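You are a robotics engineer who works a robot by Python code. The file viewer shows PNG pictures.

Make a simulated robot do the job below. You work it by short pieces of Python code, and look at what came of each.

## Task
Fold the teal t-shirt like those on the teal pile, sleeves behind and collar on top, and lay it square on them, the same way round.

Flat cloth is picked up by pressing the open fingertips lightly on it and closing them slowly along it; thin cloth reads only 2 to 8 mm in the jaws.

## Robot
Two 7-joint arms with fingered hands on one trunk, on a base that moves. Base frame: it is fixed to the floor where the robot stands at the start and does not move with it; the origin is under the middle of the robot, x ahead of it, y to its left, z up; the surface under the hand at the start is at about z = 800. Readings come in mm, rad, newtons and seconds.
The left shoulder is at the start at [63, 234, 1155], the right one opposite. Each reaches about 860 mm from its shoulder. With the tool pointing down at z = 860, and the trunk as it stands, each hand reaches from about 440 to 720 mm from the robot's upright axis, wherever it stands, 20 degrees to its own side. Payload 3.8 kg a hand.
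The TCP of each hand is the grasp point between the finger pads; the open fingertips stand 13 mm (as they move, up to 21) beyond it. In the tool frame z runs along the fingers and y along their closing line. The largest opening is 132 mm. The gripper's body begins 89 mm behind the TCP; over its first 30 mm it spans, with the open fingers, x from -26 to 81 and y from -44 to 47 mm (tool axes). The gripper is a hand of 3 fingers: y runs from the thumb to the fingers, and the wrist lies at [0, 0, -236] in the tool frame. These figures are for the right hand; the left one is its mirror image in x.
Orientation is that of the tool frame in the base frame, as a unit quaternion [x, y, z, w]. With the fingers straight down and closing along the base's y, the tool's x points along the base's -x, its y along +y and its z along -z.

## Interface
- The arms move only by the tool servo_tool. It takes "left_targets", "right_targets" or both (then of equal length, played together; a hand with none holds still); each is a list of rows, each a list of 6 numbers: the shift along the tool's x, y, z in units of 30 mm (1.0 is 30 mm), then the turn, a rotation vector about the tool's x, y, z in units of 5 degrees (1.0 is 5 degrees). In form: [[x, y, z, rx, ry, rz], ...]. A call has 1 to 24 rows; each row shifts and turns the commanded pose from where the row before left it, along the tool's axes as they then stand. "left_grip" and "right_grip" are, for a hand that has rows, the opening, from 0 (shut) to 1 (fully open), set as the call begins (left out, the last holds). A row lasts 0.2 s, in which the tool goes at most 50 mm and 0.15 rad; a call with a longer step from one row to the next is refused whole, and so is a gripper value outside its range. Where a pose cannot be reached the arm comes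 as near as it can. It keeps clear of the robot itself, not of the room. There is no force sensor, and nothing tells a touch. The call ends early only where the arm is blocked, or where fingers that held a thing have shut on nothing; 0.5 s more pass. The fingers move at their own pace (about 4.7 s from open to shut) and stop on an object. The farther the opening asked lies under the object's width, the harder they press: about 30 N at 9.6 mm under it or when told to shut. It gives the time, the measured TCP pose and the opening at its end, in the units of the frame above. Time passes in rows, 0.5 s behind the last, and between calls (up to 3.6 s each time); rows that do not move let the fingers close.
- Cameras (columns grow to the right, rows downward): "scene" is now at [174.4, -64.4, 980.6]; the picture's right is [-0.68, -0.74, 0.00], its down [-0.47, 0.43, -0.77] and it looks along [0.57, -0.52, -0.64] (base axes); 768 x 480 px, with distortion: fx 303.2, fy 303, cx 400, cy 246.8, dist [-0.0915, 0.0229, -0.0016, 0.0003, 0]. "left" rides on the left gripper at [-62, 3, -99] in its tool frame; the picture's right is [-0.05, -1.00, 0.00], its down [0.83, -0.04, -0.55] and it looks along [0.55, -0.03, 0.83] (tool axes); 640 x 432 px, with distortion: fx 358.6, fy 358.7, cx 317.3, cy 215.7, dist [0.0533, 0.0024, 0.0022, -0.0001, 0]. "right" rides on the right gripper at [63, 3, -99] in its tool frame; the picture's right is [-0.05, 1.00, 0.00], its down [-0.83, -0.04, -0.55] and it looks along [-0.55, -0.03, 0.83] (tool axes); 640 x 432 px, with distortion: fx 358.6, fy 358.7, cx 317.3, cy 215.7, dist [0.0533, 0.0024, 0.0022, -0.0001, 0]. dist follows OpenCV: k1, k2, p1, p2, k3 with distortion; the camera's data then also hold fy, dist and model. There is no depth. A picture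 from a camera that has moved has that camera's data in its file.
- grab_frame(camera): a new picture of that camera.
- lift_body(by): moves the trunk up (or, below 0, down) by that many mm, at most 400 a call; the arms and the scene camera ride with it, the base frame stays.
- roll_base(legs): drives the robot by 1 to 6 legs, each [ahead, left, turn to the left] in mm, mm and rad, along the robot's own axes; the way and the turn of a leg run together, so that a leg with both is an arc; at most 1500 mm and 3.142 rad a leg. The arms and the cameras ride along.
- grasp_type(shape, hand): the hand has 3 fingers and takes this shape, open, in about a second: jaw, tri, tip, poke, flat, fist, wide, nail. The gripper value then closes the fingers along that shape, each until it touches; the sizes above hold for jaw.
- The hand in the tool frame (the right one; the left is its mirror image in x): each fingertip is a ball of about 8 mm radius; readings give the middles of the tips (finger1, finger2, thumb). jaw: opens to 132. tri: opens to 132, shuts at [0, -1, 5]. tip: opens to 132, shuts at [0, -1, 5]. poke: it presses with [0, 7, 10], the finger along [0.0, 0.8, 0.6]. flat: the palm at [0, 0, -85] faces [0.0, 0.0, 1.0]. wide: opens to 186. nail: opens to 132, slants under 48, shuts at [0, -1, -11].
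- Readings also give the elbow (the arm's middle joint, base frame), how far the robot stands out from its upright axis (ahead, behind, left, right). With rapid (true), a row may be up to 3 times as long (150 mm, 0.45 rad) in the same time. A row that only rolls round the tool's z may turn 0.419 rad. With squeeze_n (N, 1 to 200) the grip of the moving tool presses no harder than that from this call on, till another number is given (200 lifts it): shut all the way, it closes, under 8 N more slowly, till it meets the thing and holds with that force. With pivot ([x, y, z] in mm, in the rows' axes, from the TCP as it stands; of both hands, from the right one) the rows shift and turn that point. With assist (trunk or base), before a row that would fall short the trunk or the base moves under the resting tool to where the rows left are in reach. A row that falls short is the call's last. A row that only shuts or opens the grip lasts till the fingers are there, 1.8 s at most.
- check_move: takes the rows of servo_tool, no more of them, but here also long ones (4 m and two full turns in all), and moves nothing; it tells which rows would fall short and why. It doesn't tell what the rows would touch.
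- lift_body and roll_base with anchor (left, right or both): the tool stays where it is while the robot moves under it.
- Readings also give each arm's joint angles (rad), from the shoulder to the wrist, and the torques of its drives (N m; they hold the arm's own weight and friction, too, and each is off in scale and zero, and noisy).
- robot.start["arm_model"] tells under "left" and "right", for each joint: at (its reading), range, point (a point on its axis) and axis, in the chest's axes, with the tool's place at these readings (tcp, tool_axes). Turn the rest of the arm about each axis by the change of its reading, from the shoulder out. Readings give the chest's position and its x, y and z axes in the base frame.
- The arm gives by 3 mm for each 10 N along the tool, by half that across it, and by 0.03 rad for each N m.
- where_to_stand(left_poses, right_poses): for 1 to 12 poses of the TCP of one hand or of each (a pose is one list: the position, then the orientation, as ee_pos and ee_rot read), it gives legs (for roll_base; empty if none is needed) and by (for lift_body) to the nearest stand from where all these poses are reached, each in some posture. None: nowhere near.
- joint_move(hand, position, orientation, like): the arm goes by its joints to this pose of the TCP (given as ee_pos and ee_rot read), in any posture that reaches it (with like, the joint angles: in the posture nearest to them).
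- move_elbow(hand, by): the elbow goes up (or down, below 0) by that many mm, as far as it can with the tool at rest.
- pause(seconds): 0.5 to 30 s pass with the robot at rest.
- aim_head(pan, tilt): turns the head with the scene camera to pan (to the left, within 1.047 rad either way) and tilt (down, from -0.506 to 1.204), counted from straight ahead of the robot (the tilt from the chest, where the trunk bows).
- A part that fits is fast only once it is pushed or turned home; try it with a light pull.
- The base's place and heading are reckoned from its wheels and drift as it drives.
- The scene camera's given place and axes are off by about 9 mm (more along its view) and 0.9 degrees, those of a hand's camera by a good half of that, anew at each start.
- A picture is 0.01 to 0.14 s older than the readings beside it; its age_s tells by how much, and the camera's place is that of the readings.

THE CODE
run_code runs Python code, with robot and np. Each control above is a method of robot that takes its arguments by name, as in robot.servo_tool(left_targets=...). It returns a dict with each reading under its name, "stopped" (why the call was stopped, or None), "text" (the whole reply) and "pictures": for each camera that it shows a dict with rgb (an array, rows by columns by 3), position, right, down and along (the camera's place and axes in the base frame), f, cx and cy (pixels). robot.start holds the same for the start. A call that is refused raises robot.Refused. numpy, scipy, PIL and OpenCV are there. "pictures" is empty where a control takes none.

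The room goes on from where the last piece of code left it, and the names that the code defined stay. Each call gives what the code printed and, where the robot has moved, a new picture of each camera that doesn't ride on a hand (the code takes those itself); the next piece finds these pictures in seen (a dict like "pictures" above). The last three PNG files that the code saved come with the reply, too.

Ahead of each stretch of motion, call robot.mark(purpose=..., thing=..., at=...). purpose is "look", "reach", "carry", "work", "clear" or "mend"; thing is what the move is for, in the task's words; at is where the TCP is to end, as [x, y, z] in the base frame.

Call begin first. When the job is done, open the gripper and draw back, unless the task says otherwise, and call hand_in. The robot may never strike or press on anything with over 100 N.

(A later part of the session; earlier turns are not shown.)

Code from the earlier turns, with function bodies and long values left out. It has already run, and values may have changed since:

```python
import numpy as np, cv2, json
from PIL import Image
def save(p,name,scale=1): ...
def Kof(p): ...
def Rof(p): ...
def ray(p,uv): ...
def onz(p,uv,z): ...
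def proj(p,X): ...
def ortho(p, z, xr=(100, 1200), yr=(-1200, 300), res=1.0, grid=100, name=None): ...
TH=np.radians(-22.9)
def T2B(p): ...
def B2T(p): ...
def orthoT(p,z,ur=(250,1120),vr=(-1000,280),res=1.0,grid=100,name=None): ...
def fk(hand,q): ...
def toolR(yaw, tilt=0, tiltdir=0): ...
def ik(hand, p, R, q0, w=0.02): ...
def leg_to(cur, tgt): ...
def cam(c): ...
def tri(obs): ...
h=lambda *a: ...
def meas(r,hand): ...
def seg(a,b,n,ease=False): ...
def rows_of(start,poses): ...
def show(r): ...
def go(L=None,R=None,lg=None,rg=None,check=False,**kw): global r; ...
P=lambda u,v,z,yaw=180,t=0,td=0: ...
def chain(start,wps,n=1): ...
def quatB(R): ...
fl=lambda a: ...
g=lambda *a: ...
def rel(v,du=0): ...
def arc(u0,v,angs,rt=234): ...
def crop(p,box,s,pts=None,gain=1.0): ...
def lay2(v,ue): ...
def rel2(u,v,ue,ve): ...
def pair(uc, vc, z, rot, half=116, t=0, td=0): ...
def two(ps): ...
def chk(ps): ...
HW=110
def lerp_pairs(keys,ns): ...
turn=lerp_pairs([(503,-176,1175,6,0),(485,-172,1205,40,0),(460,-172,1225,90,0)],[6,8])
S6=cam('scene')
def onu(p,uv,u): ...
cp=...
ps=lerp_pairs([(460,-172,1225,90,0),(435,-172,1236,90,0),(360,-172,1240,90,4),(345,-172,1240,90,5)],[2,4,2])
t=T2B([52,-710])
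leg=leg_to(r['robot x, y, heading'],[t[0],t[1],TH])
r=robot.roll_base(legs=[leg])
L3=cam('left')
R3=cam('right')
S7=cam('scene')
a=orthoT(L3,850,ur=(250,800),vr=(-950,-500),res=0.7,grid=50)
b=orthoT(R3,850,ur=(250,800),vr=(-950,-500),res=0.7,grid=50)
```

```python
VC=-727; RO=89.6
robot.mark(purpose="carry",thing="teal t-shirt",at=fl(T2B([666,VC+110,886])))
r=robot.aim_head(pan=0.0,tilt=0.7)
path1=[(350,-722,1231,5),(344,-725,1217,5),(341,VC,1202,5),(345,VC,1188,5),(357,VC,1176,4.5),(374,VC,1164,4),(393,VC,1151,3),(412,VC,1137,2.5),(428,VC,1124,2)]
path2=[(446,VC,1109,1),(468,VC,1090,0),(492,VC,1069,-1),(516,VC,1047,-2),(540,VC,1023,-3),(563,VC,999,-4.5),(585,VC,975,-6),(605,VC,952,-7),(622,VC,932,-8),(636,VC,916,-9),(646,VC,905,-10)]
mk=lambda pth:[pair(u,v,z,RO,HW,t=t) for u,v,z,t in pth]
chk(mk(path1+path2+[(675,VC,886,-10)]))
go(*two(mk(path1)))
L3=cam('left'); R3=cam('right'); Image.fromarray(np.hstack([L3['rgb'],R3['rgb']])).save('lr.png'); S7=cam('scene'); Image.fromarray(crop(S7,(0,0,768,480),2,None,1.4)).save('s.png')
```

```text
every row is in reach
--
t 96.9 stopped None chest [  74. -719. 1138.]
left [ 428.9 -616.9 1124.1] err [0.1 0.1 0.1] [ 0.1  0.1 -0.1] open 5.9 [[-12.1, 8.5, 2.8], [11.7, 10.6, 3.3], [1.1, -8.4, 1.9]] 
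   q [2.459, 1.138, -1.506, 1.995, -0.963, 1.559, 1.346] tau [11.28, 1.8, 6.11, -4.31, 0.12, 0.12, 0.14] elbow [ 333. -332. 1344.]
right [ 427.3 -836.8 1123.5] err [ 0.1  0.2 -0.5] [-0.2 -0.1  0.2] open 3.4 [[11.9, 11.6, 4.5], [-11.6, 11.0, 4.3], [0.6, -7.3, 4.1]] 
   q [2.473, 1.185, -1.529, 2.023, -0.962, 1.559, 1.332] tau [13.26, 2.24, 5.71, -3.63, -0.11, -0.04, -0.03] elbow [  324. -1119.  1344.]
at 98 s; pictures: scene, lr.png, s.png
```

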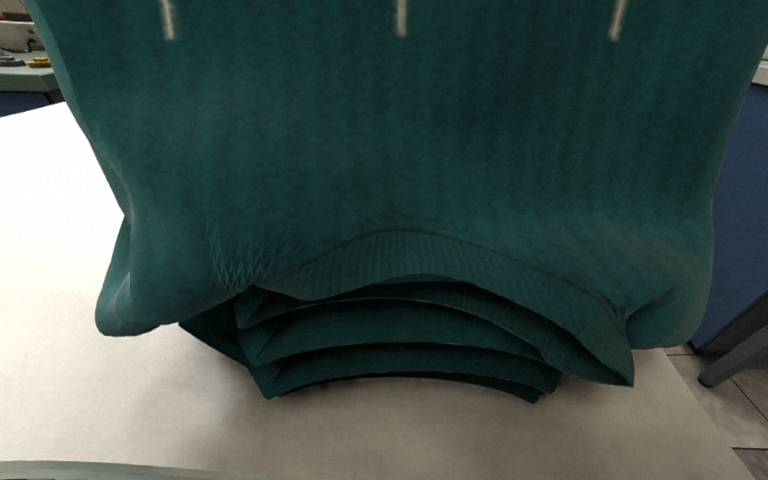

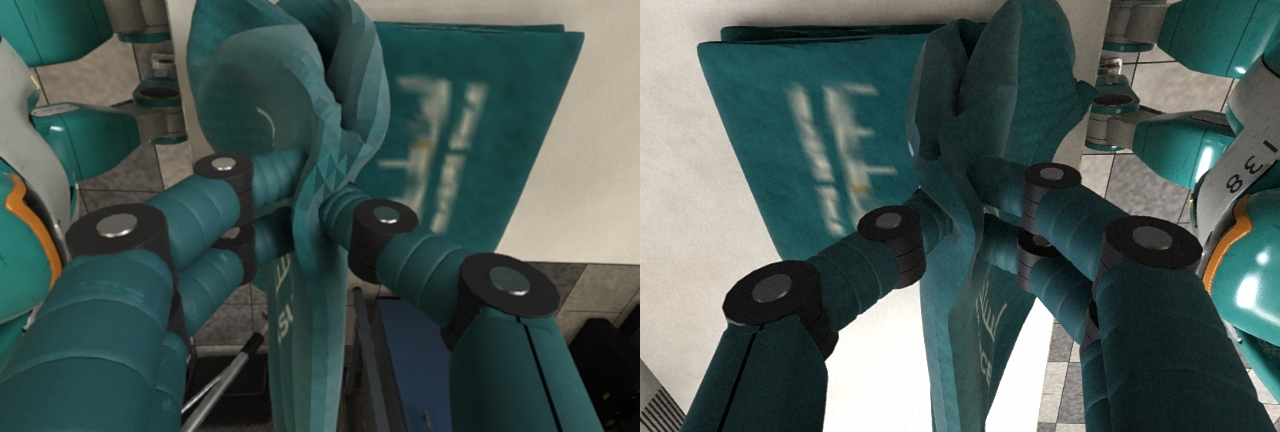

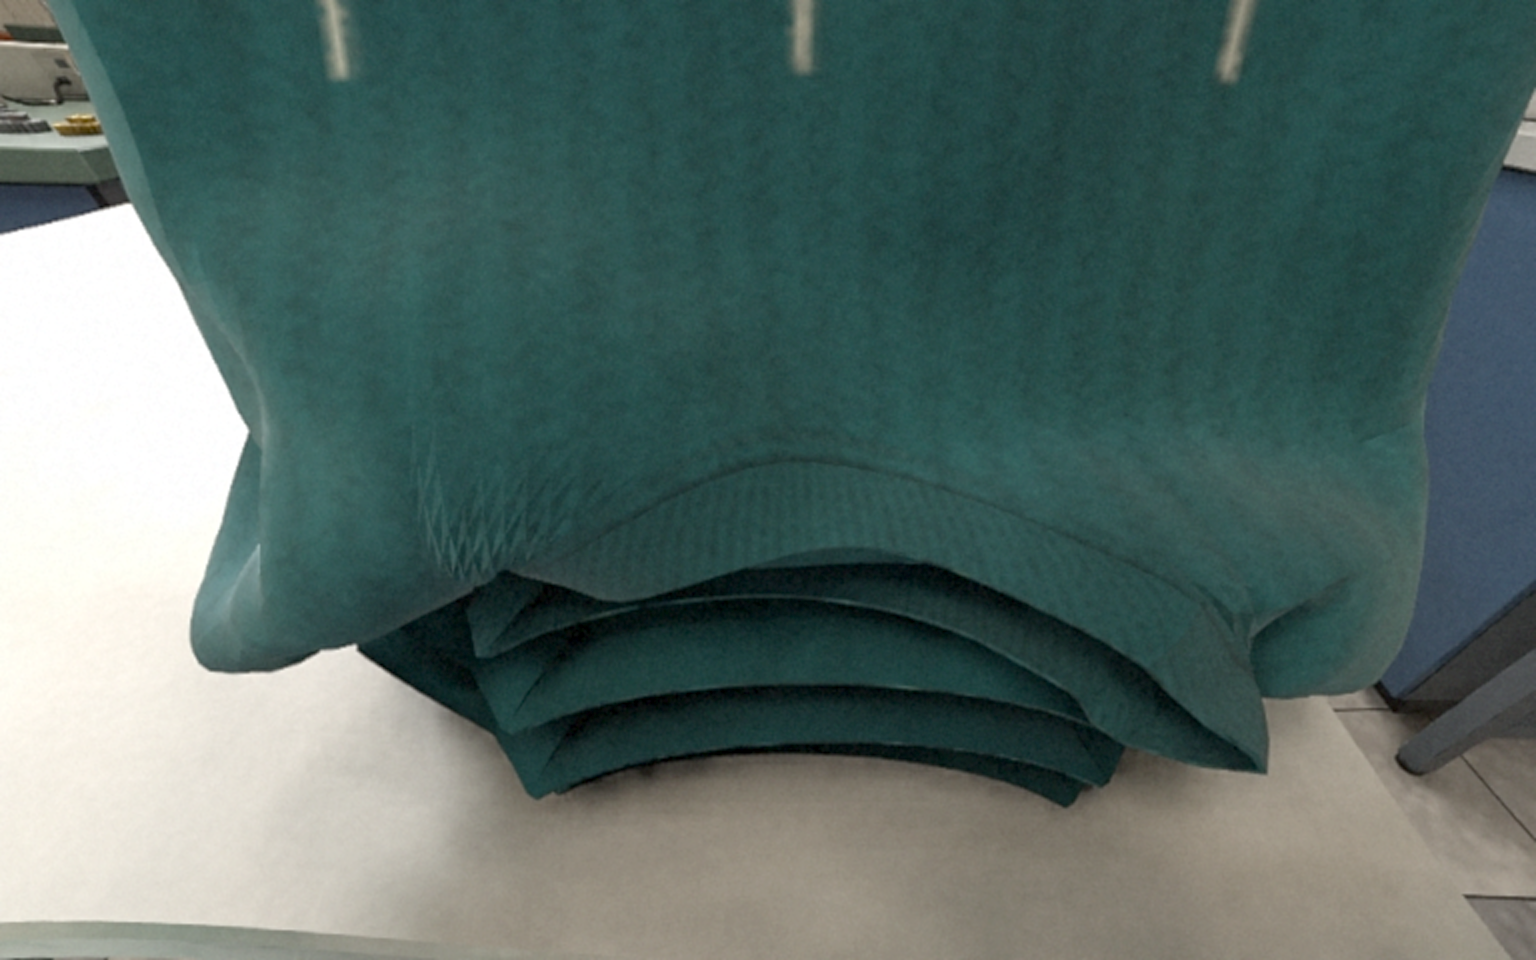

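```python
ims=[cam('scene')['rgb'].astype(float) for _ in range(4)]
S8=dict(S7); S8['rgb']=np.mean(ims,0).astype(np.uint8)
Image.fromarray(crop(S8,(80,200,420,420),4.4,None,2.0)).save('s.png')
print('our right point',B2T(onz(S7,[h(1265,772)],850)).round(),B2T(onz(S7,[h(1265,772)],860)).round())
print('pile top points',B2T(onz(S7,[h(477,655),h(1100,727)],850)).round())
print('pile bottom points',B2T(onz(S7,[h(537,797),h(1070,807)],808)).round())
print('shoulder corners',B2T(onz(S7,[h(215,670),h(1370,690)],845)).round())
```

```text
our right point [[ 312. -822.  850.]] [[ 307. -814.  860.]]
pile top points [[ 344. -636.  850.]
 [ 324. -788.  850.]]
pile bottom points [[ 325. -645.  808.]
 [ 323. -794.  808.]]
shoulder corners [[ 340. -561.  845.]
 [ 334. -868.  845.]]
at 98 s; pictures: s.png
```

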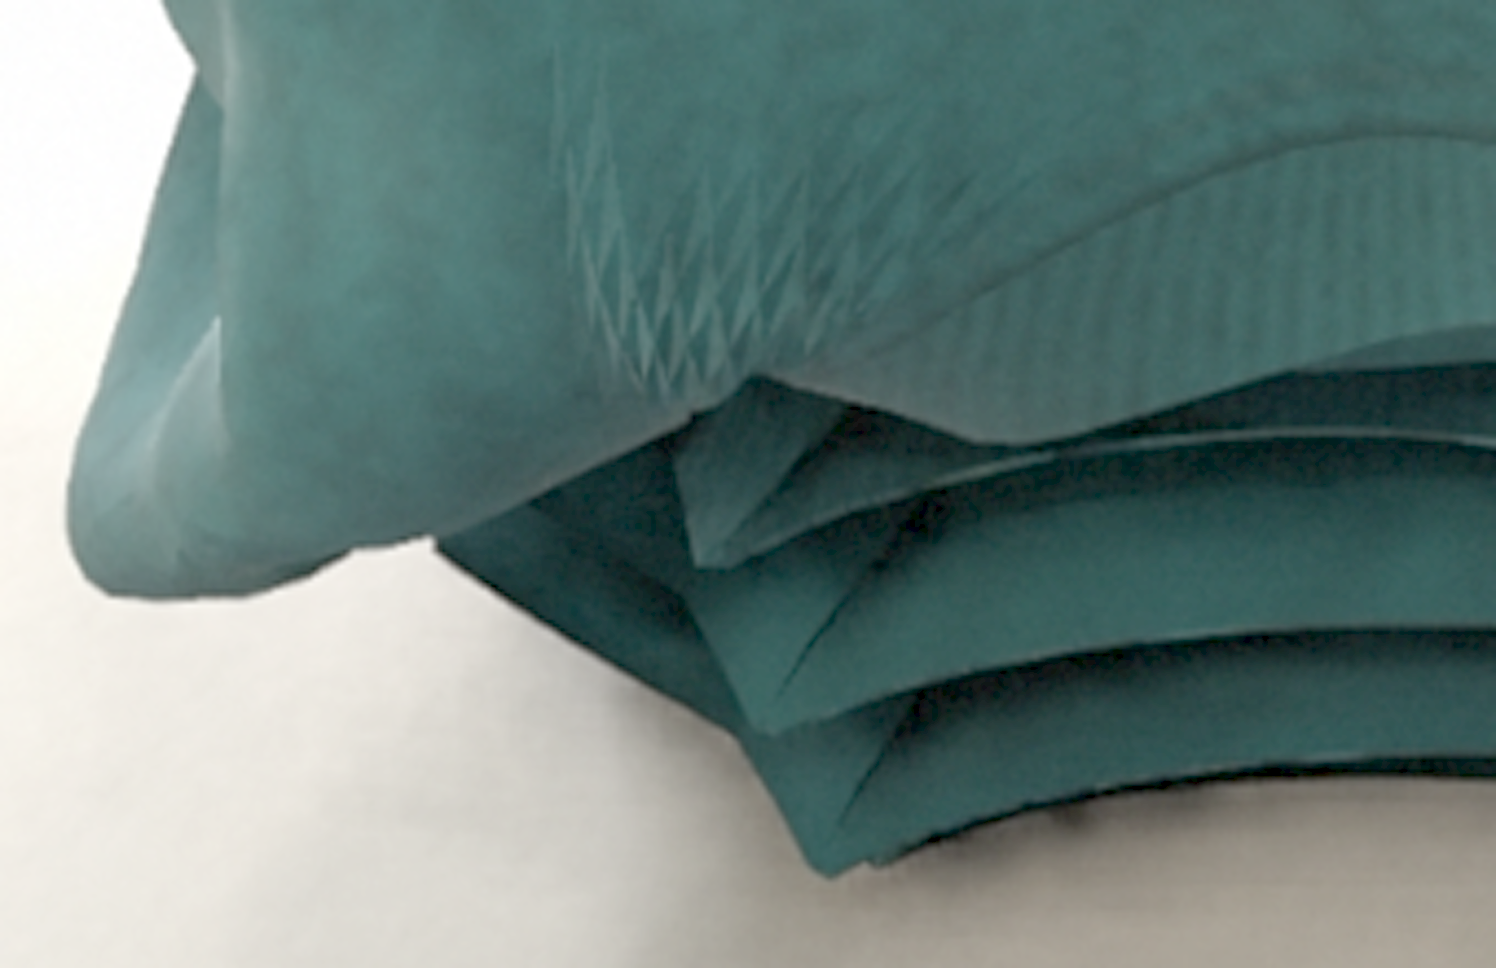

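```python
back=[(422,VC,1136,2),(410,VC,1158,3),(396,VC,1182,4),(380,VC,1206,5),(363,VC,1225,6),(346,VC,1234,7),(332,VC,1234,8),(323,VC,1229,8),(319,VC,1223,8),(318,VC,1219,8)]
path1=[(321,VC,1212,8),(329,VC,1204,7.5),(340,VC,1195,7),(352,VC,1185,6),(366,VC,1174,5),(381,VC,1162,4),(397,VC,1149,3),(413,VC,1136,2.5),(428,VC,1124,2)]
chk(mk(back+path1))
```

```text
every row is in reach
--
at 98 s; pictures: scene
```

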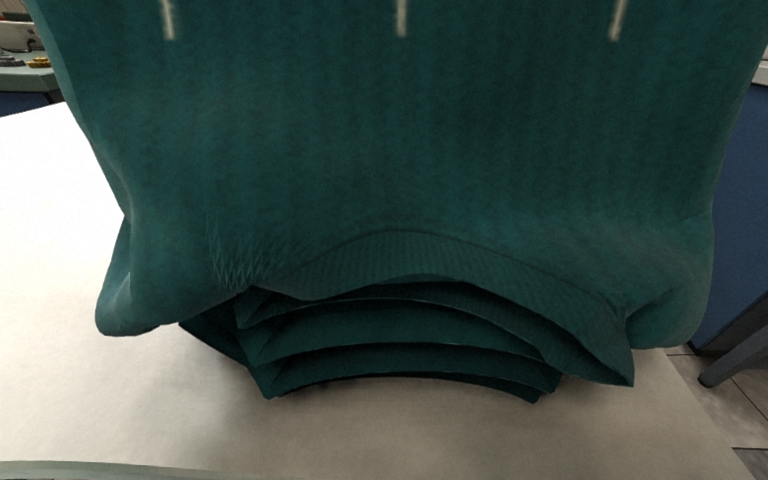

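```python
robot.mark(purpose="mend",thing="teal t-shirt",at=fl(T2B([318,VC+110,1219])))
go(*two(mk(back)))
L3=cam('left'); R3=cam('right'); Image.fromarray(np.hstack([L3['rgb'],R3['rgb']])).save('lr.png'); S7=cam('scene'); Image.fromarray(crop(S7,(0,0,768,480),2,None,1.4)).save('s.png')
```

```text
t 100.7 stopped None chest [  74. -719. 1140.]
left [ 318.9 -616.9 1218.9] err [ 0.1  0.1 -0.1] [-0.1  0.  -0. ] open 5.9 [[-12.1, 8.5, 2.8], [11.7, 10.6, 3.3], [1.1, -8.4, 1.9]] 
   q [2.698, 1.197, -1.297, 2.105, -0.723, 1.7, 1.578] tau [8.43, 0.26, 4.45, -6.21, 0.15, 0.31, 0.05] elbow [ 279. -324. 1391.]
right [ 316.6 -837.1 1218.4] err [-0.7 -0.1 -0.6] [-0.   0.1  0.1] open 3.4 [[11.9, 11.6, 4.5], [-11.6, 11.0, 4.3], [0.6, -7.3, 4.1]] 
   q [2.721, 1.253, -1.323, 2.131, -0.709, 1.705, 1.557] tau [8.58, 0.22, 3.39, -4.81, -0.13, -0.07, -0.02] elbow [  267. -1128.  1388.]
at 102 s; pictures: scene, lr.png, s.png
```

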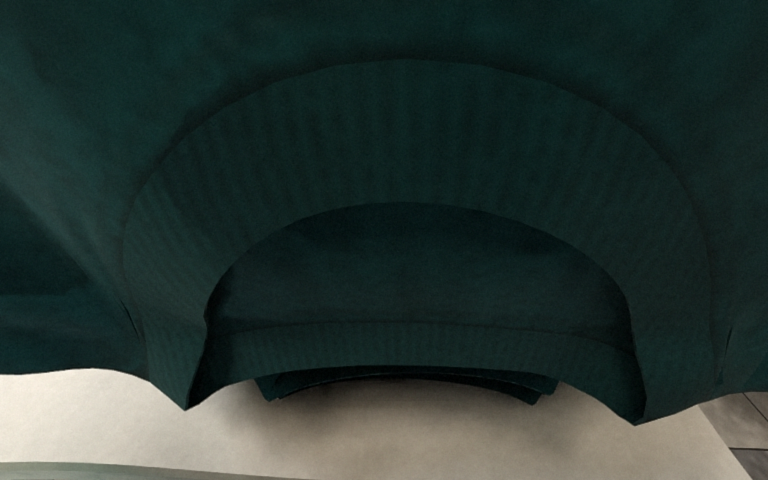

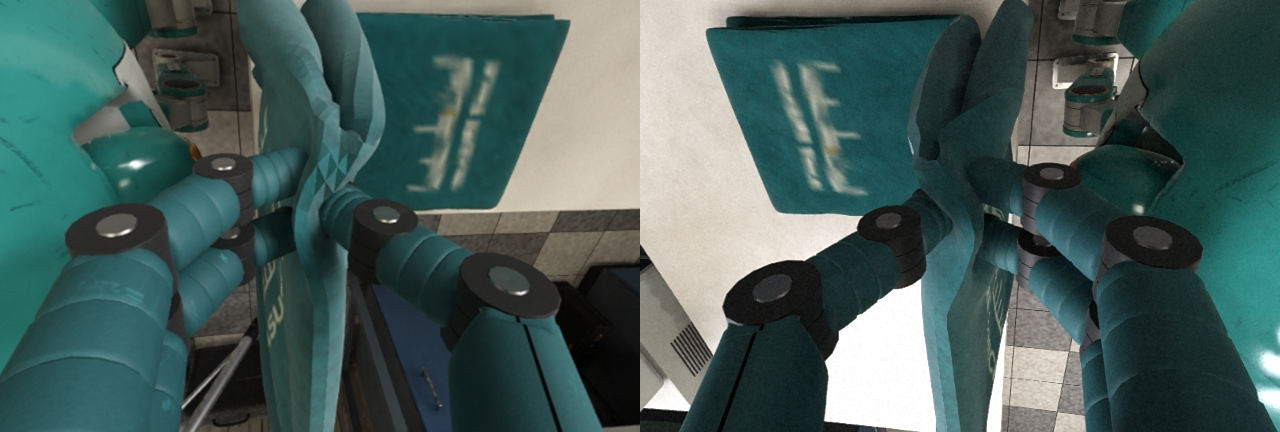

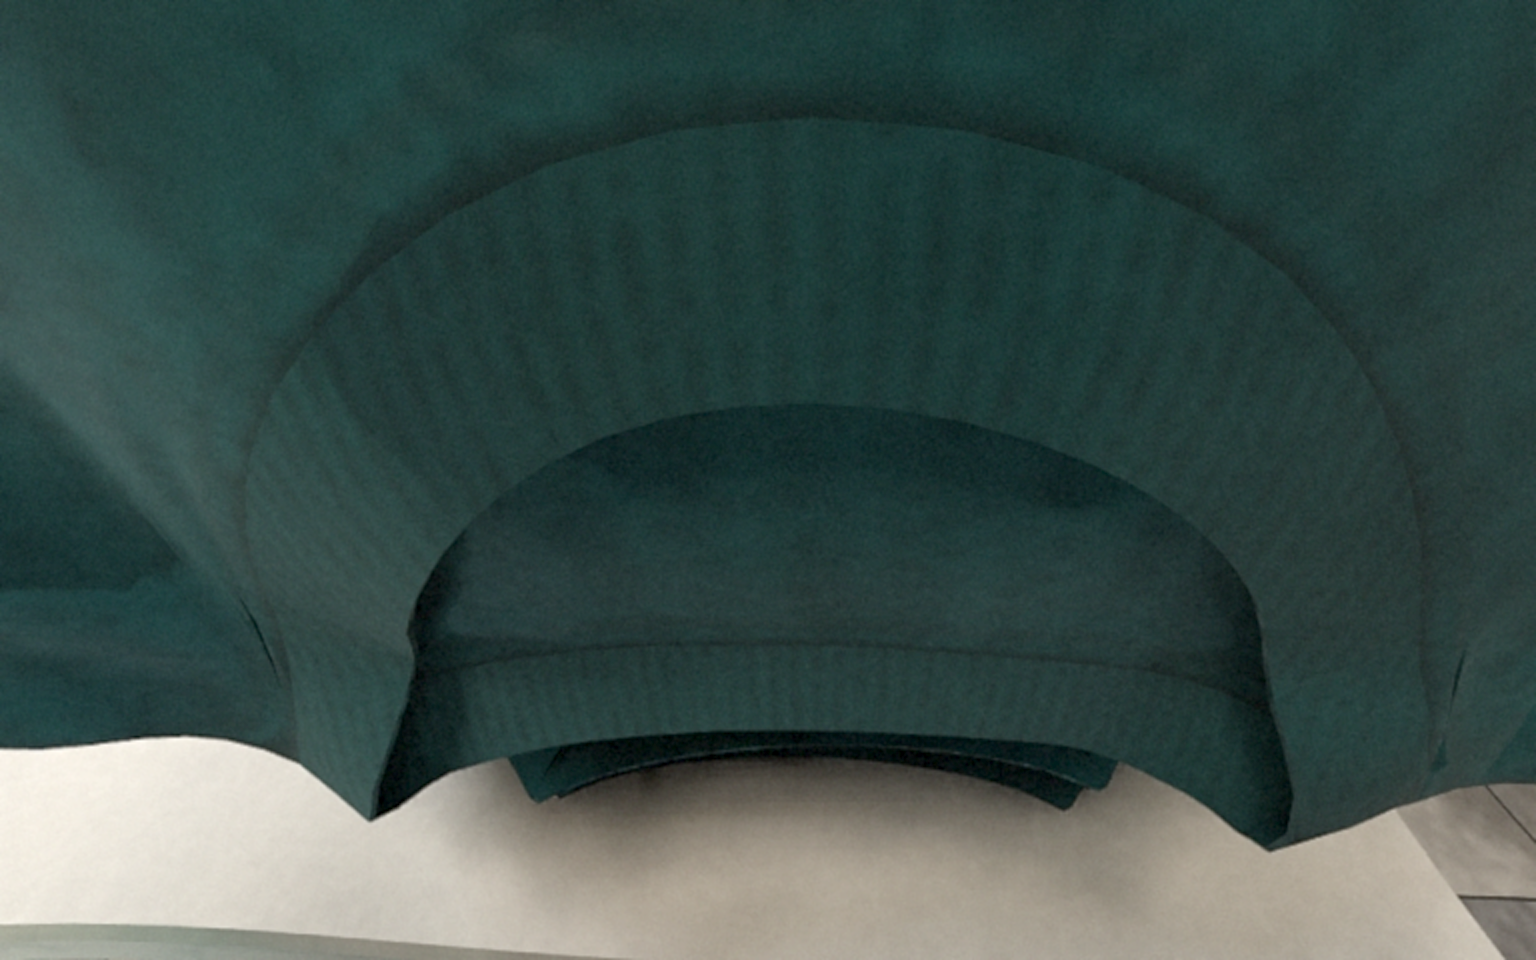

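```python
robot.mark(purpose="carry",thing="teal t-shirt",at=fl(T2B([666,VC+110,886])))
go(*two(mk(path1)))
L3=cam('left'); R3=cam('right'); Image.fromarray(np.hstack([L3['rgb'],R3['rgb']])).save('lr.png'); S7=cam('scene'); Image.fromarray(crop(S7,(0,0,768,480),2,None,1.4)).save('s.png')
```

```text
t 104.3 stopped None chest [  74. -719. 1139.]
left [ 429.4 -617.1 1123.2] err [ 0.6 -0.1 -0.8] [ 0.3  0.2 -0.2] open 5.9 [[-12.1, 8.5, 2.8], [11.7, 10.6, 3.3], [1.1, -8.4, 1.9]] 
   q [2.412, 1.131, -1.452, 1.993, -0.983, 1.587, 1.361] tau [11.86, 1.91, 6.35, -4.32, 0.1, 0.13, 0.14] elbow [ 340. -331. 1337.]
right [ 427.5 -836.7 1123.9] err [ 0.2  0.3 -0.1] [0.1 0.  0. ] open 3.6 [[11.9, 11.6, 4.5], [-11.6, 11.0, 4.3], [0.6, -7.3, 4.1]] 
   q [2.409, 1.185, -1.452, 2.023, -0.983, 1.592, 1.356] tau [12.46, 2.04, 5.25, -3.51, -0.11, -0.06, -0.04] elbow [  331. -1122.  1334.]
at 106 s; pictures: scene, lr.png, s.png
```

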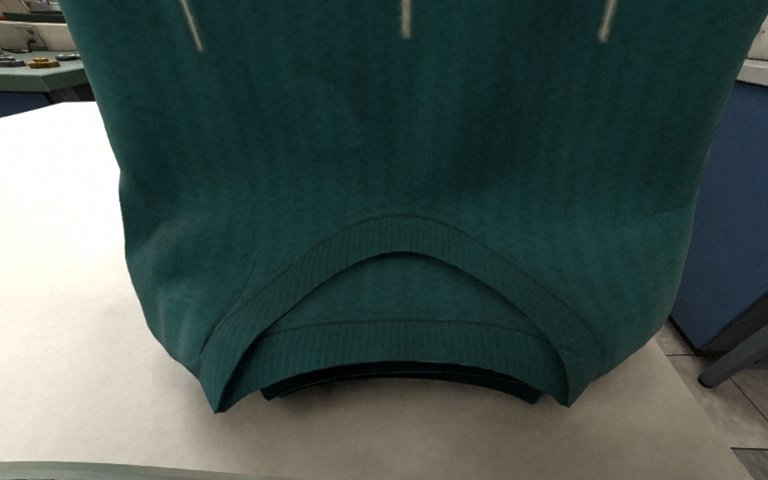

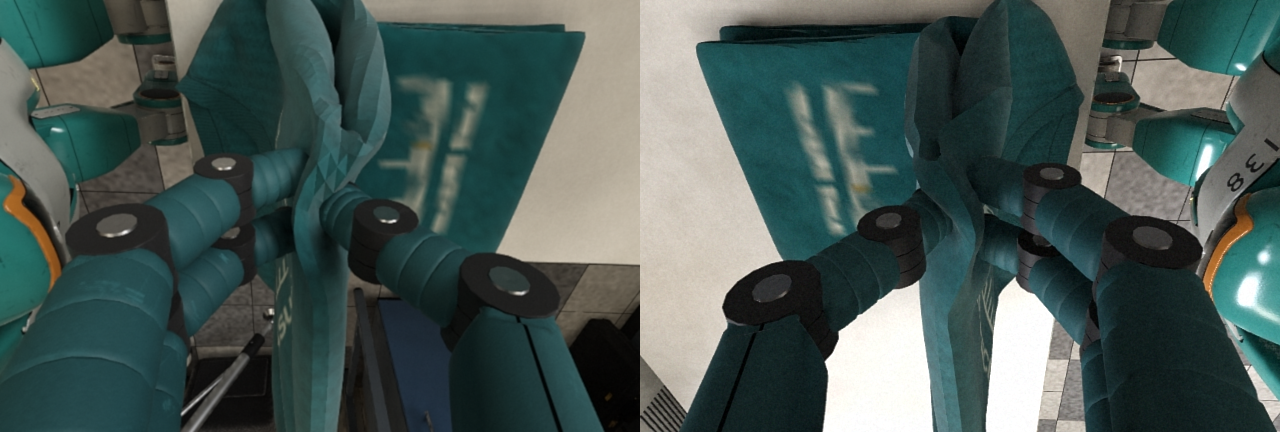

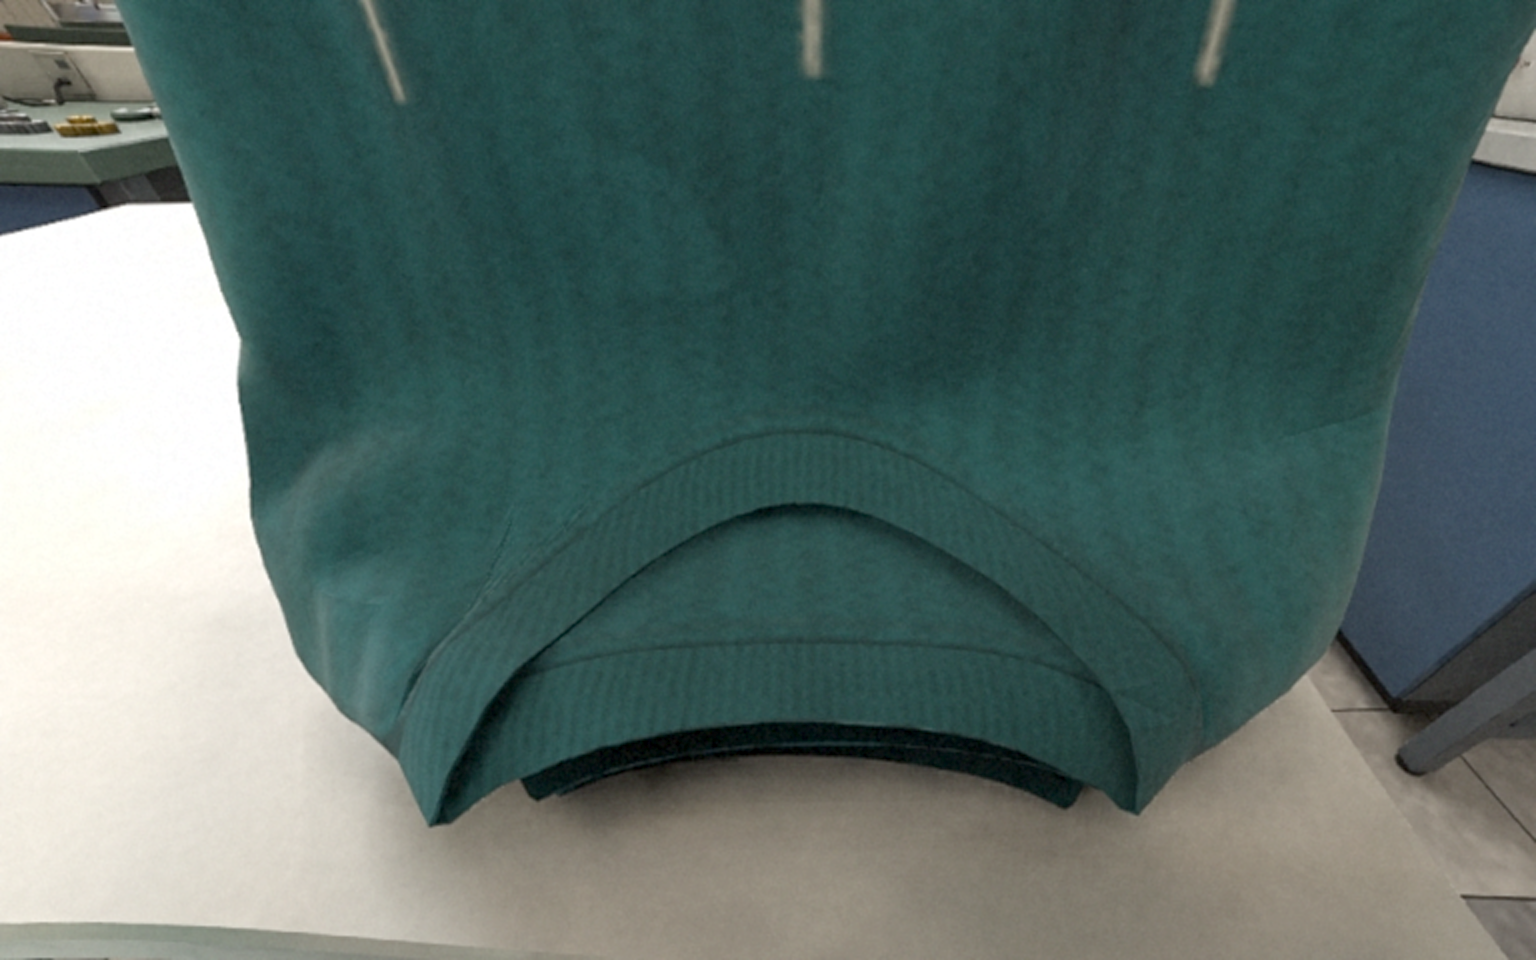

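```python
go(*two(mk(path2)))
L3=cam('left'); R3=cam('right'); Image.fromarray(np.hstack([L3['rgb'],R3['rgb']])).save('lr.png'); S7=cam('scene'); Image.fromarray(crop(S7,(0,0,768,480),2,None,1.4)).save('s.png')
a=orthoT(L3,860,ur=(450,800),vr=(-900,-520),res=0.6,grid=50); b=orthoT(R3,860,ur=(450,800),vr=(-920,-540),res=0.6,grid=50)
Image.fromarray(np.hstack([a,b])).save('o_lr.png')
```

```text
t 108.4 stopped None chest [  74. -719. 1139.]
left [ 646.4 -616.4  905.6] err [-0.4  0.6  0.6] [-0.3 -0.  -0.3] open 5.9 [[-11.9, 8.0, 5.9], [11.7, 10.6, 3.3], [1.1, -8.4, 1.9]] 
   q [1.93, 0.602, -1.602, 0.906, -1.187, 1.545, 0.658] tau [18.75, 4.88, 5.34, -2.88, 0.1, 0.17, 0.11] elbow [ 441. -452. 1178.]
right [ 645.1 -836.4  905.2] err [-0.1  0.6  0.2] [-0.1 -0.2 -0.1] open 3.8 [[11.9, 11.6, 4.5], [-11.6, 11.0, 4.3], [0.6, -7.3, 4.1]] 
   q [1.934, 0.644, -1.625, 0.951, -1.178, 1.527, 0.675] tau [20.87, 6.7, 4.63, -1.62, -0.06, 0.01, -0.03] elbow [ 438. -999. 1183.]
at 111 s; pictures: scene, lr.png, s.png, o_lr.png
```

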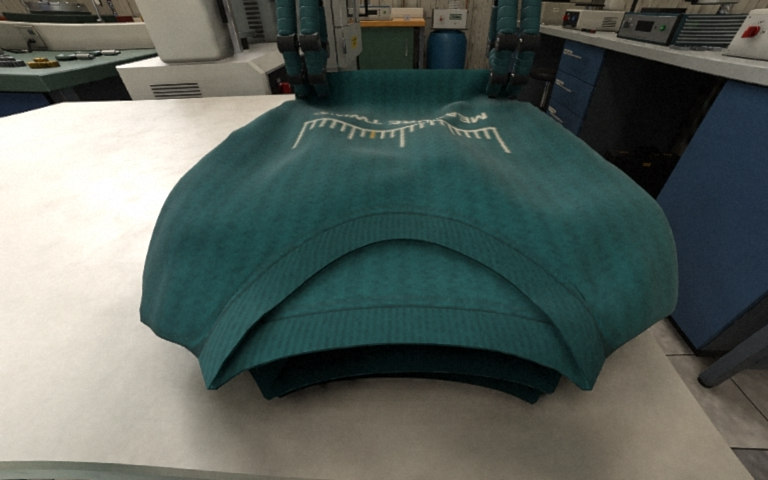

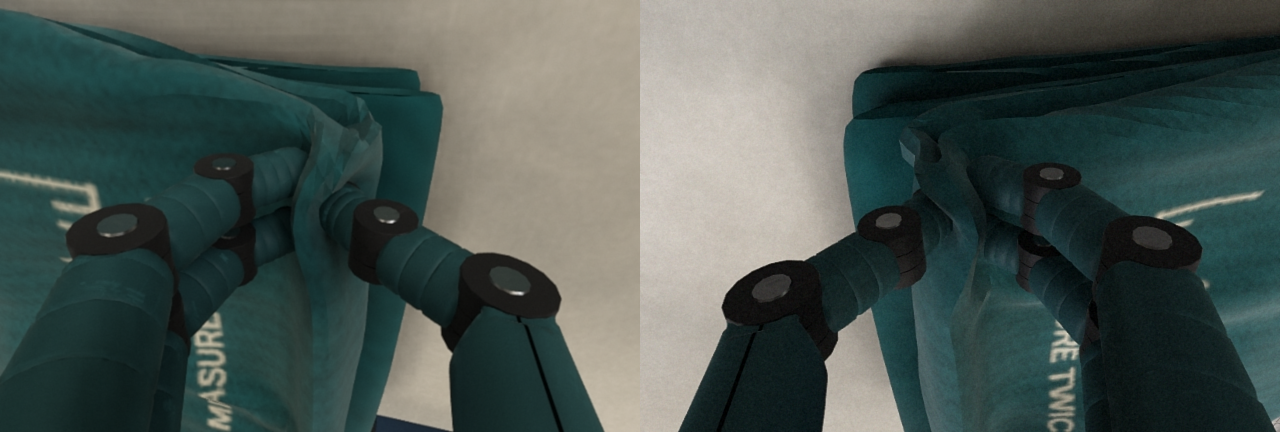

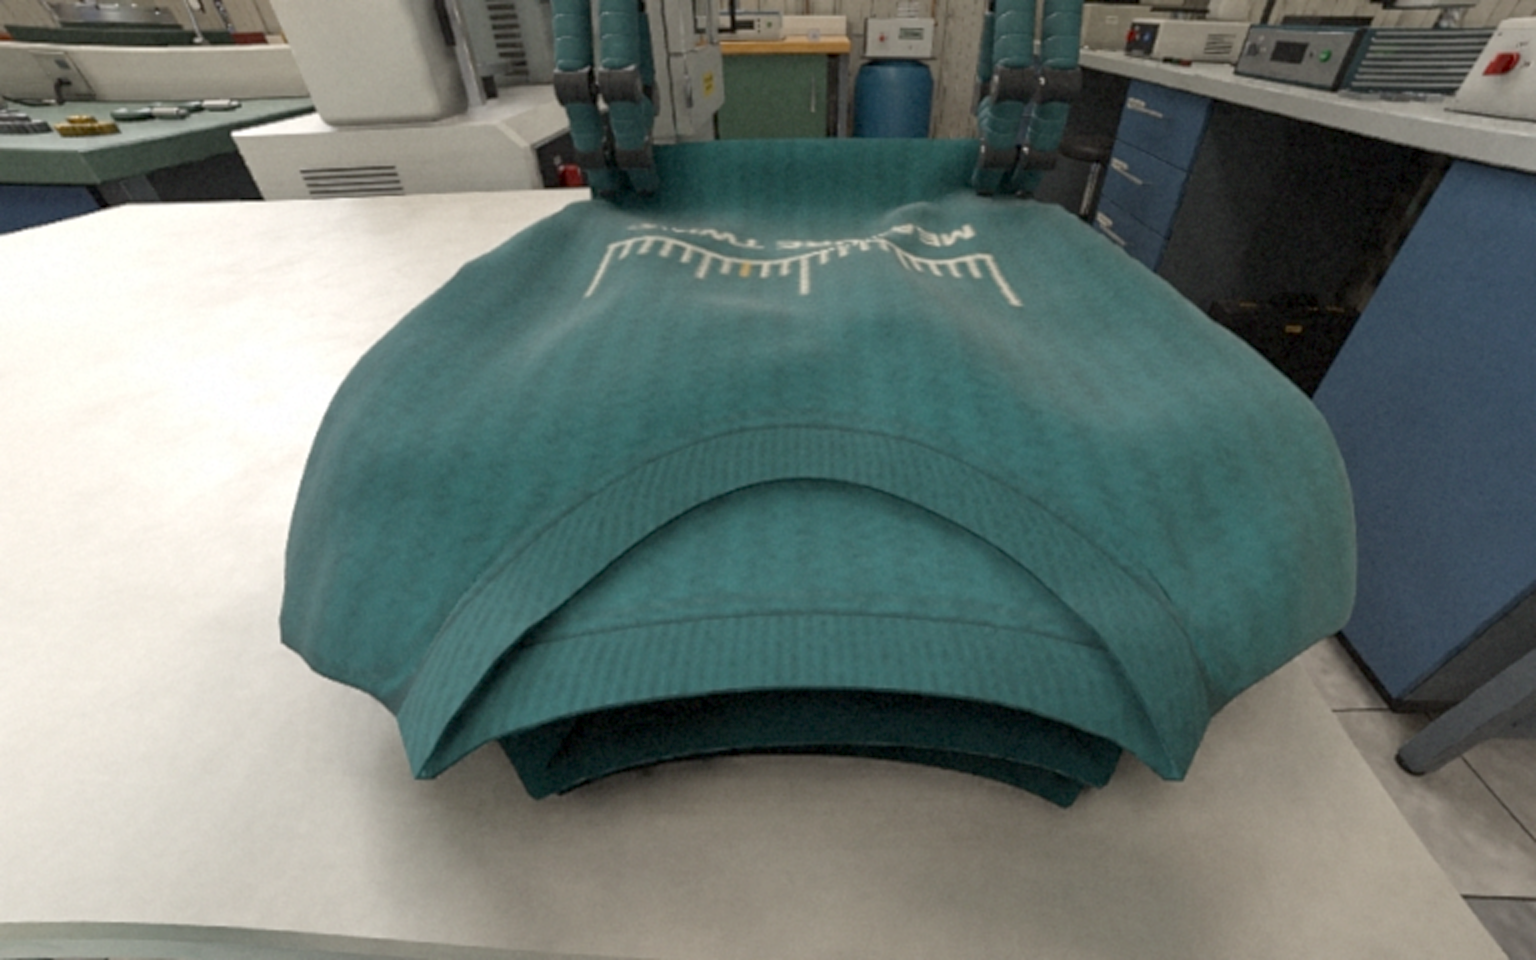

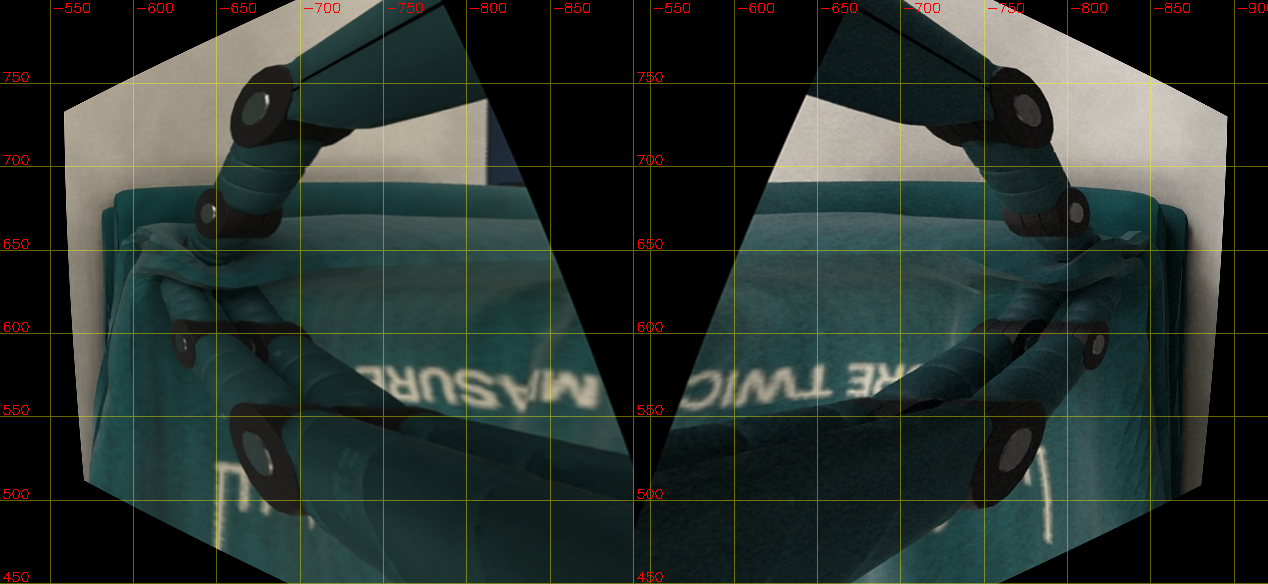

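```python
for z in (845,855,865): print(z,B2T(onz(S7,[h(422,778),h(1180,778),h(282,640),h(1345,628),h(800,688),h(800,425)],z)).round().tolist())
X=tri([(L3,(97,187)),(S7,h(611,244))]); print('ruler left end',X)
print('mid',tri([(R3,(622,193)),(S7,h(1020,306))]))
print('pile far corners', B2T(onz(L3,[(440,95),(377,415)],858)).round(), B2T(onz(R3,[(208,123),(255,431)],858)).round())
```

```text
845 [[314.0, -632.0, 845.0], [314.0, -806.0, 845.0], [351.0, -573.0, 845.0], [355.0, -876.0, 845.0], [339.0, -719.0, 845.0], [458.0, -718.0, 845.0]]
855 [[309.0, -639.0, 855.0], [309.0, -799.0, 855.0], [343.0, -583.0, 855.0], [347.0, -864.0, 855.0], [333.0, -719.0, 855.0], [443.0, -718.0, 855.0]]
865 [[305.0, -645.0, 865.0], [305.0, -793.0, 865.0], [336.0, -594.0, 865.0], [340.0, -852.0, 865.0], [327.0, -719.0, 865.0], [428.0, -718.0, 865.0]]
ruler left end (array([ 551.4, -629.1,  888.8]), [np.float64(5.1), np.float64(2.1)])
mid (array([ 498.8, -807.6,  879.9]), [np.float64(8.6), np.float64(4.3)])
pile far corners [[ 684. -590.  858.]
 [ 690. -816.  858.]] [[ 681. -852.  858.]
 [ 697. -619.  858.]]
at 111 s; pictures: none, as the robot has not moved
```

```python
VC=-725
fin=[(652,-726,902,-11),(658,VC,899,-12.5),(662,VC,896,-14),(664,VC,894,-14)]
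chk(mk(fin+[(690,VC,900,-5),(712,VC,905,0)]))
go(*two(mk(fin)))
robot.mark(purpose="clear",thing="teal t-shirt",at=fl(T2B([680,VC+110,960])))
go(*two(mk([(665,VC,894,-14),(666,VC,894,-14),(668,VC,895,-13),(670,VC,895,-12),(672,VC,896,-11),(674,VC,897,-10),(676,VC,898,-9),(678,VC,899,-8)])),lg=0.38,rg=0.38)
L3=cam('left'); R3=cam('right'); save(L3,'l.png',1.5); save(R3,'r.png',1.5); S7=cam('scene'); Image.fromarray(crop(S7,(0,0,768,480),2,None,1.4)).save('s.png')
```

```text
every row is in reach
--
t 113.5 stopped None chest [  74. -719. 1139.]
left [ 664.4 -614.6  894.3] err [-0.3  0.4  0.3] [-0.1 -0.1  0.1] open 5.9 [[-11.9, 8.0, 5.9], [11.7, 10.6, 3.3], [1.1, -8.4, 1.9]] 
   q [1.899, 0.407, -1.604, 0.48, -1.169, 1.669, 0.443] tau [18.75, 5.82, 3.6, -2.74, 0.11, 0.24, 0.11] elbow [ 442. -510. 1151.]
right [ 662.7 -834.5  894.7] err [-0.6  0.5  0.7] [-0.1 -0.3  0.2] open 3.8 [[11.9, 11.6, 4.5], [-11.6, 11.0, 4.3], [0.9, -7.3, 3.4]] 
   q [1.902, 0.463, -1.623, 0.565, -1.155, 1.646, 0.476] tau [21.21, 6.71, 2.98, -1.88, -0.03, -0.02, -0.07] elbow [ 443. -945. 1156.]
t 115.5 stopped None chest [  74. -719. 1139.]
left [ 678.4 -615.2  899.2] err [-0.4 -0.2  0.2] [0.1 0.  0.1] open 51.8 [[-11.6, 32.7, 5.5], [11.5, 33.3, 5.6], [0.0, -34.7, 3.9]] 
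   q [1.92, 0.485, -1.611, 0.648, -1.206, 1.559, 0.529] tau [19.45, 5.48, 4.52, -2.75, 0.23, 0.19, 0.1] elbow [ 443. -488. 1164.]
right [ 677.2 -835.2  899.5] err [-0.1 -0.2  0.5] [-0.1 -0.1  0.2] open 51.3 [[12.1, 33.9, 5.1], [-12.2, 33.7, 5.1], [0.1, -34.1, 4.1]] 
   q [1.922, 0.531, -1.628, 0.703, -1.192, 1.541, 0.545] tau [21.32, 5.95, 3.83, -1.93, 0.15, 0.12, -0.03] elbow [ 442. -965. 1168.]
at 116 s; pictures: scene, l.png, r.png, s.png
```

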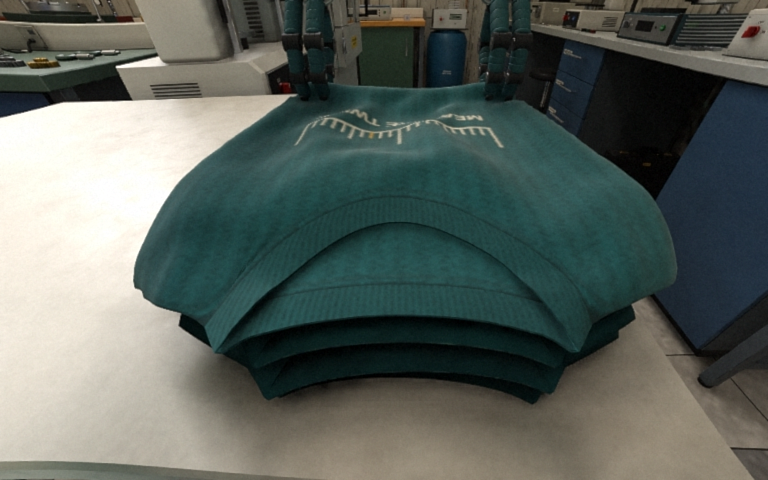

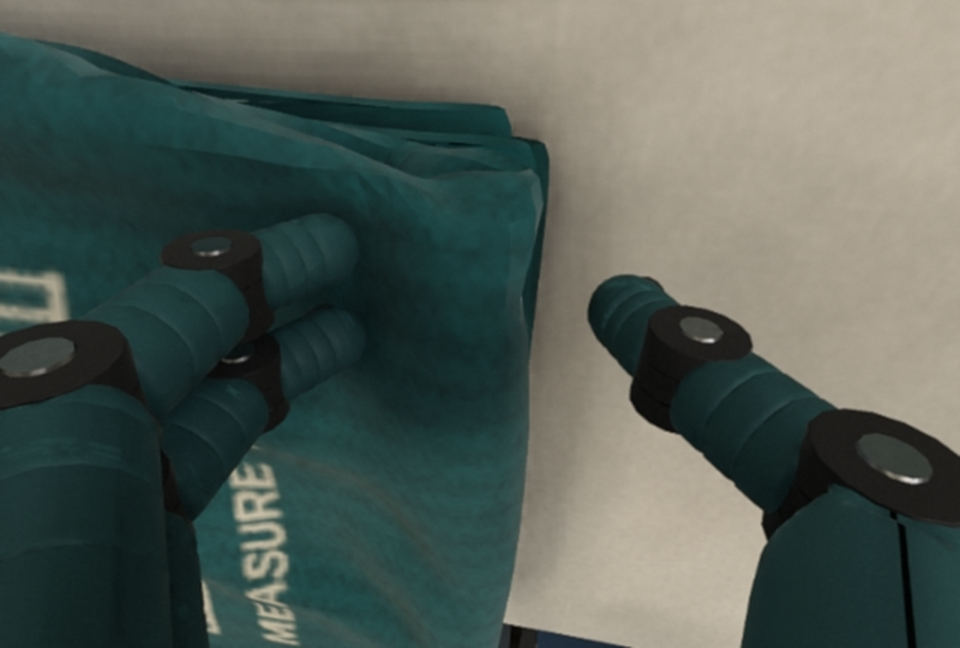

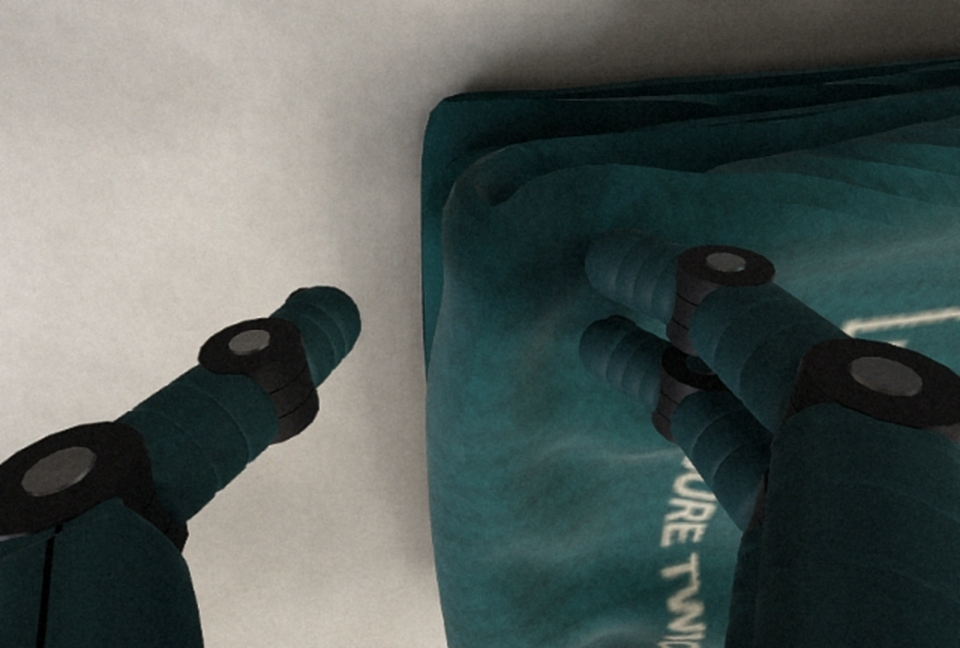

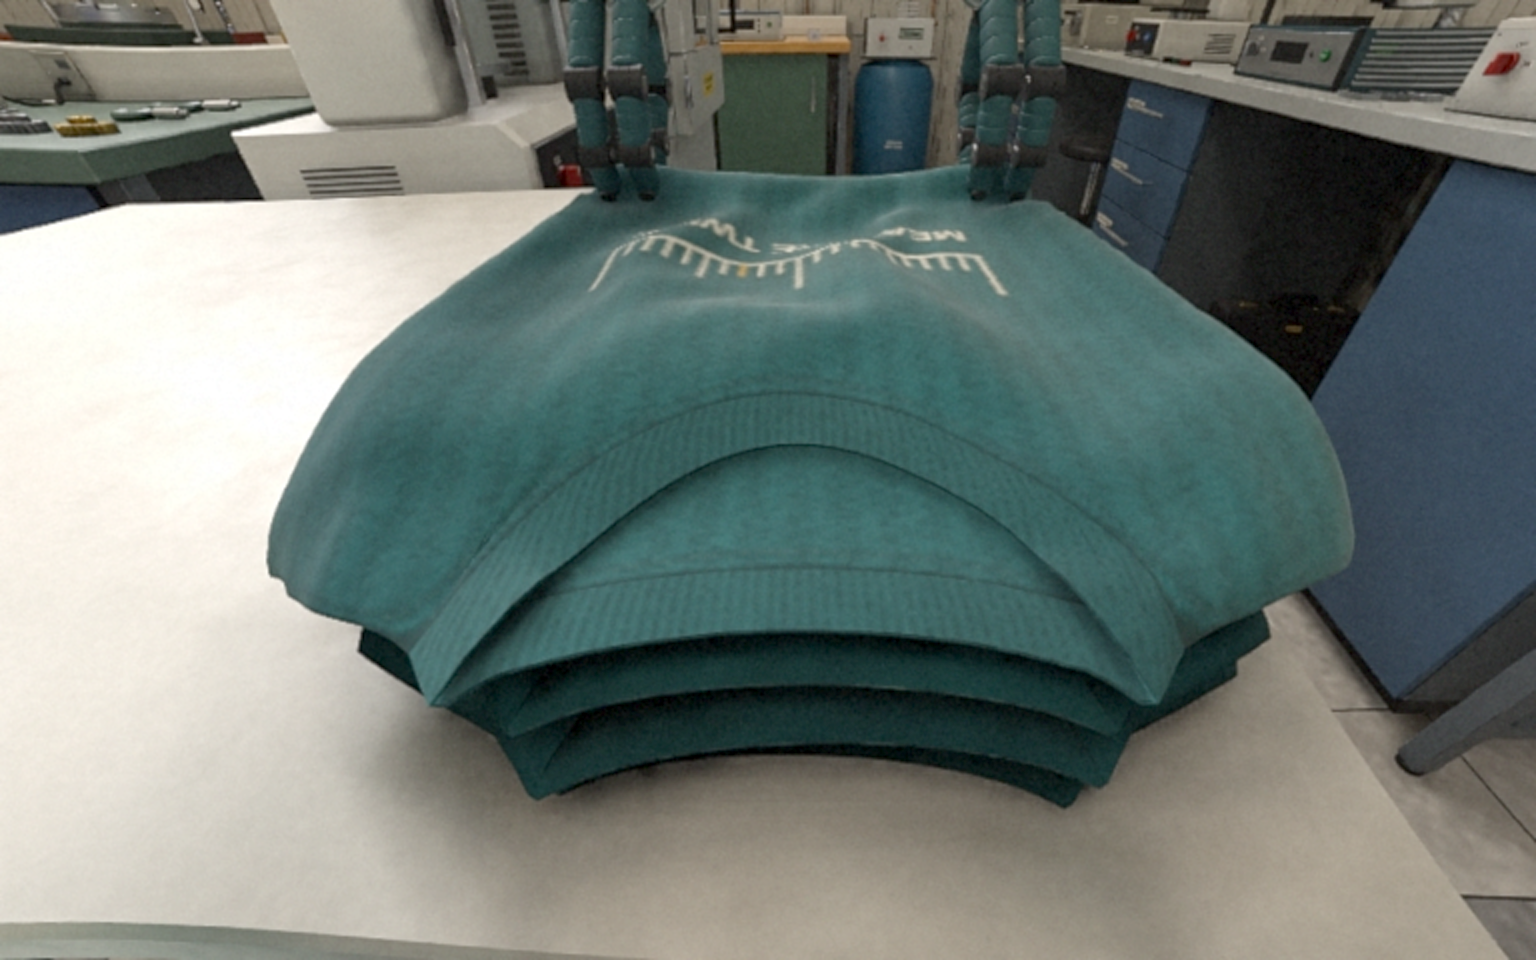

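```python
robot.mark(purpose="clear",thing="teal t-shirt",at=fl(T2B([490,VC+165,1120])))
a=mk([(678,VC,912,-7),(675,VC,935,-5),(665,VC,965,-3)])
L,R=two(a)
L+=seg(L[-1],P(490,VC+165,1120),11,True); R+=seg(R[-1],P(490,VC-165,1120),11,True)
go(L=L,R=R,lg=1,rg=1)
L3=cam('left'); R3=cam('right'); Image.fromarray(np.hstack([crop(L3,(0,0,640,432),1.2,None,1.4),crop(R3,(0,0,640,432),1.2,None,1.4)])).save('lr.png'); S7=cam('scene'); Image.fromarray(crop(S7,(0,0,768,480),2,None,1.4)).save('s.png')
a=orthoT(L3,875,ur=(270,760),vr=(-920,-520),res=0.6,grid=50); b=orthoT(R3,875,ur=(270,760),vr=(-920,-520),res=0.6,grid=50)
Image.fromarray(np.hstack([a,b])).save('o_lr.png')
```

```text
t 118.8 stopped None chest [  74. -719. 1138.]
left [ 489.3 -559.5 1120.1] err [-0.7  0.5  0.1] [ 0.  -0.  -0.1] open 131.8 [[-11.4, 74.2, 5.5], [11.5, 74.1, 5.0], [0.4, -75.1, 4.1]] 
   q [2.354, 1.213, -1.522, 1.822, -1.031, 1.646, 1.105] tau [12.0, 1.32, 6.8, -3.87, 0.34, 0.2, 0.06] elbow [ 334. -306. 1319.]
right [ 489.9 -889.4 1120. ] err [-0.1  0.6  0. ] [ 0.1  0.2 -0.1] open 131.2 [[12.8, 72.9, 5.2], [-11.6, 73.6, 6.3], [0.1, -75.1, 3.9]] 
   q [2.344, 1.239, -1.517, 1.826, -1.035, 1.656, 1.086] tau [13.73, 1.07, 5.48, -3.34, 0.16, 0.13, -0.09] elbow [  330. -1139.  1316.]
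at 119 s; pictures: scene, lr.png, s.png, o_lr.png
```

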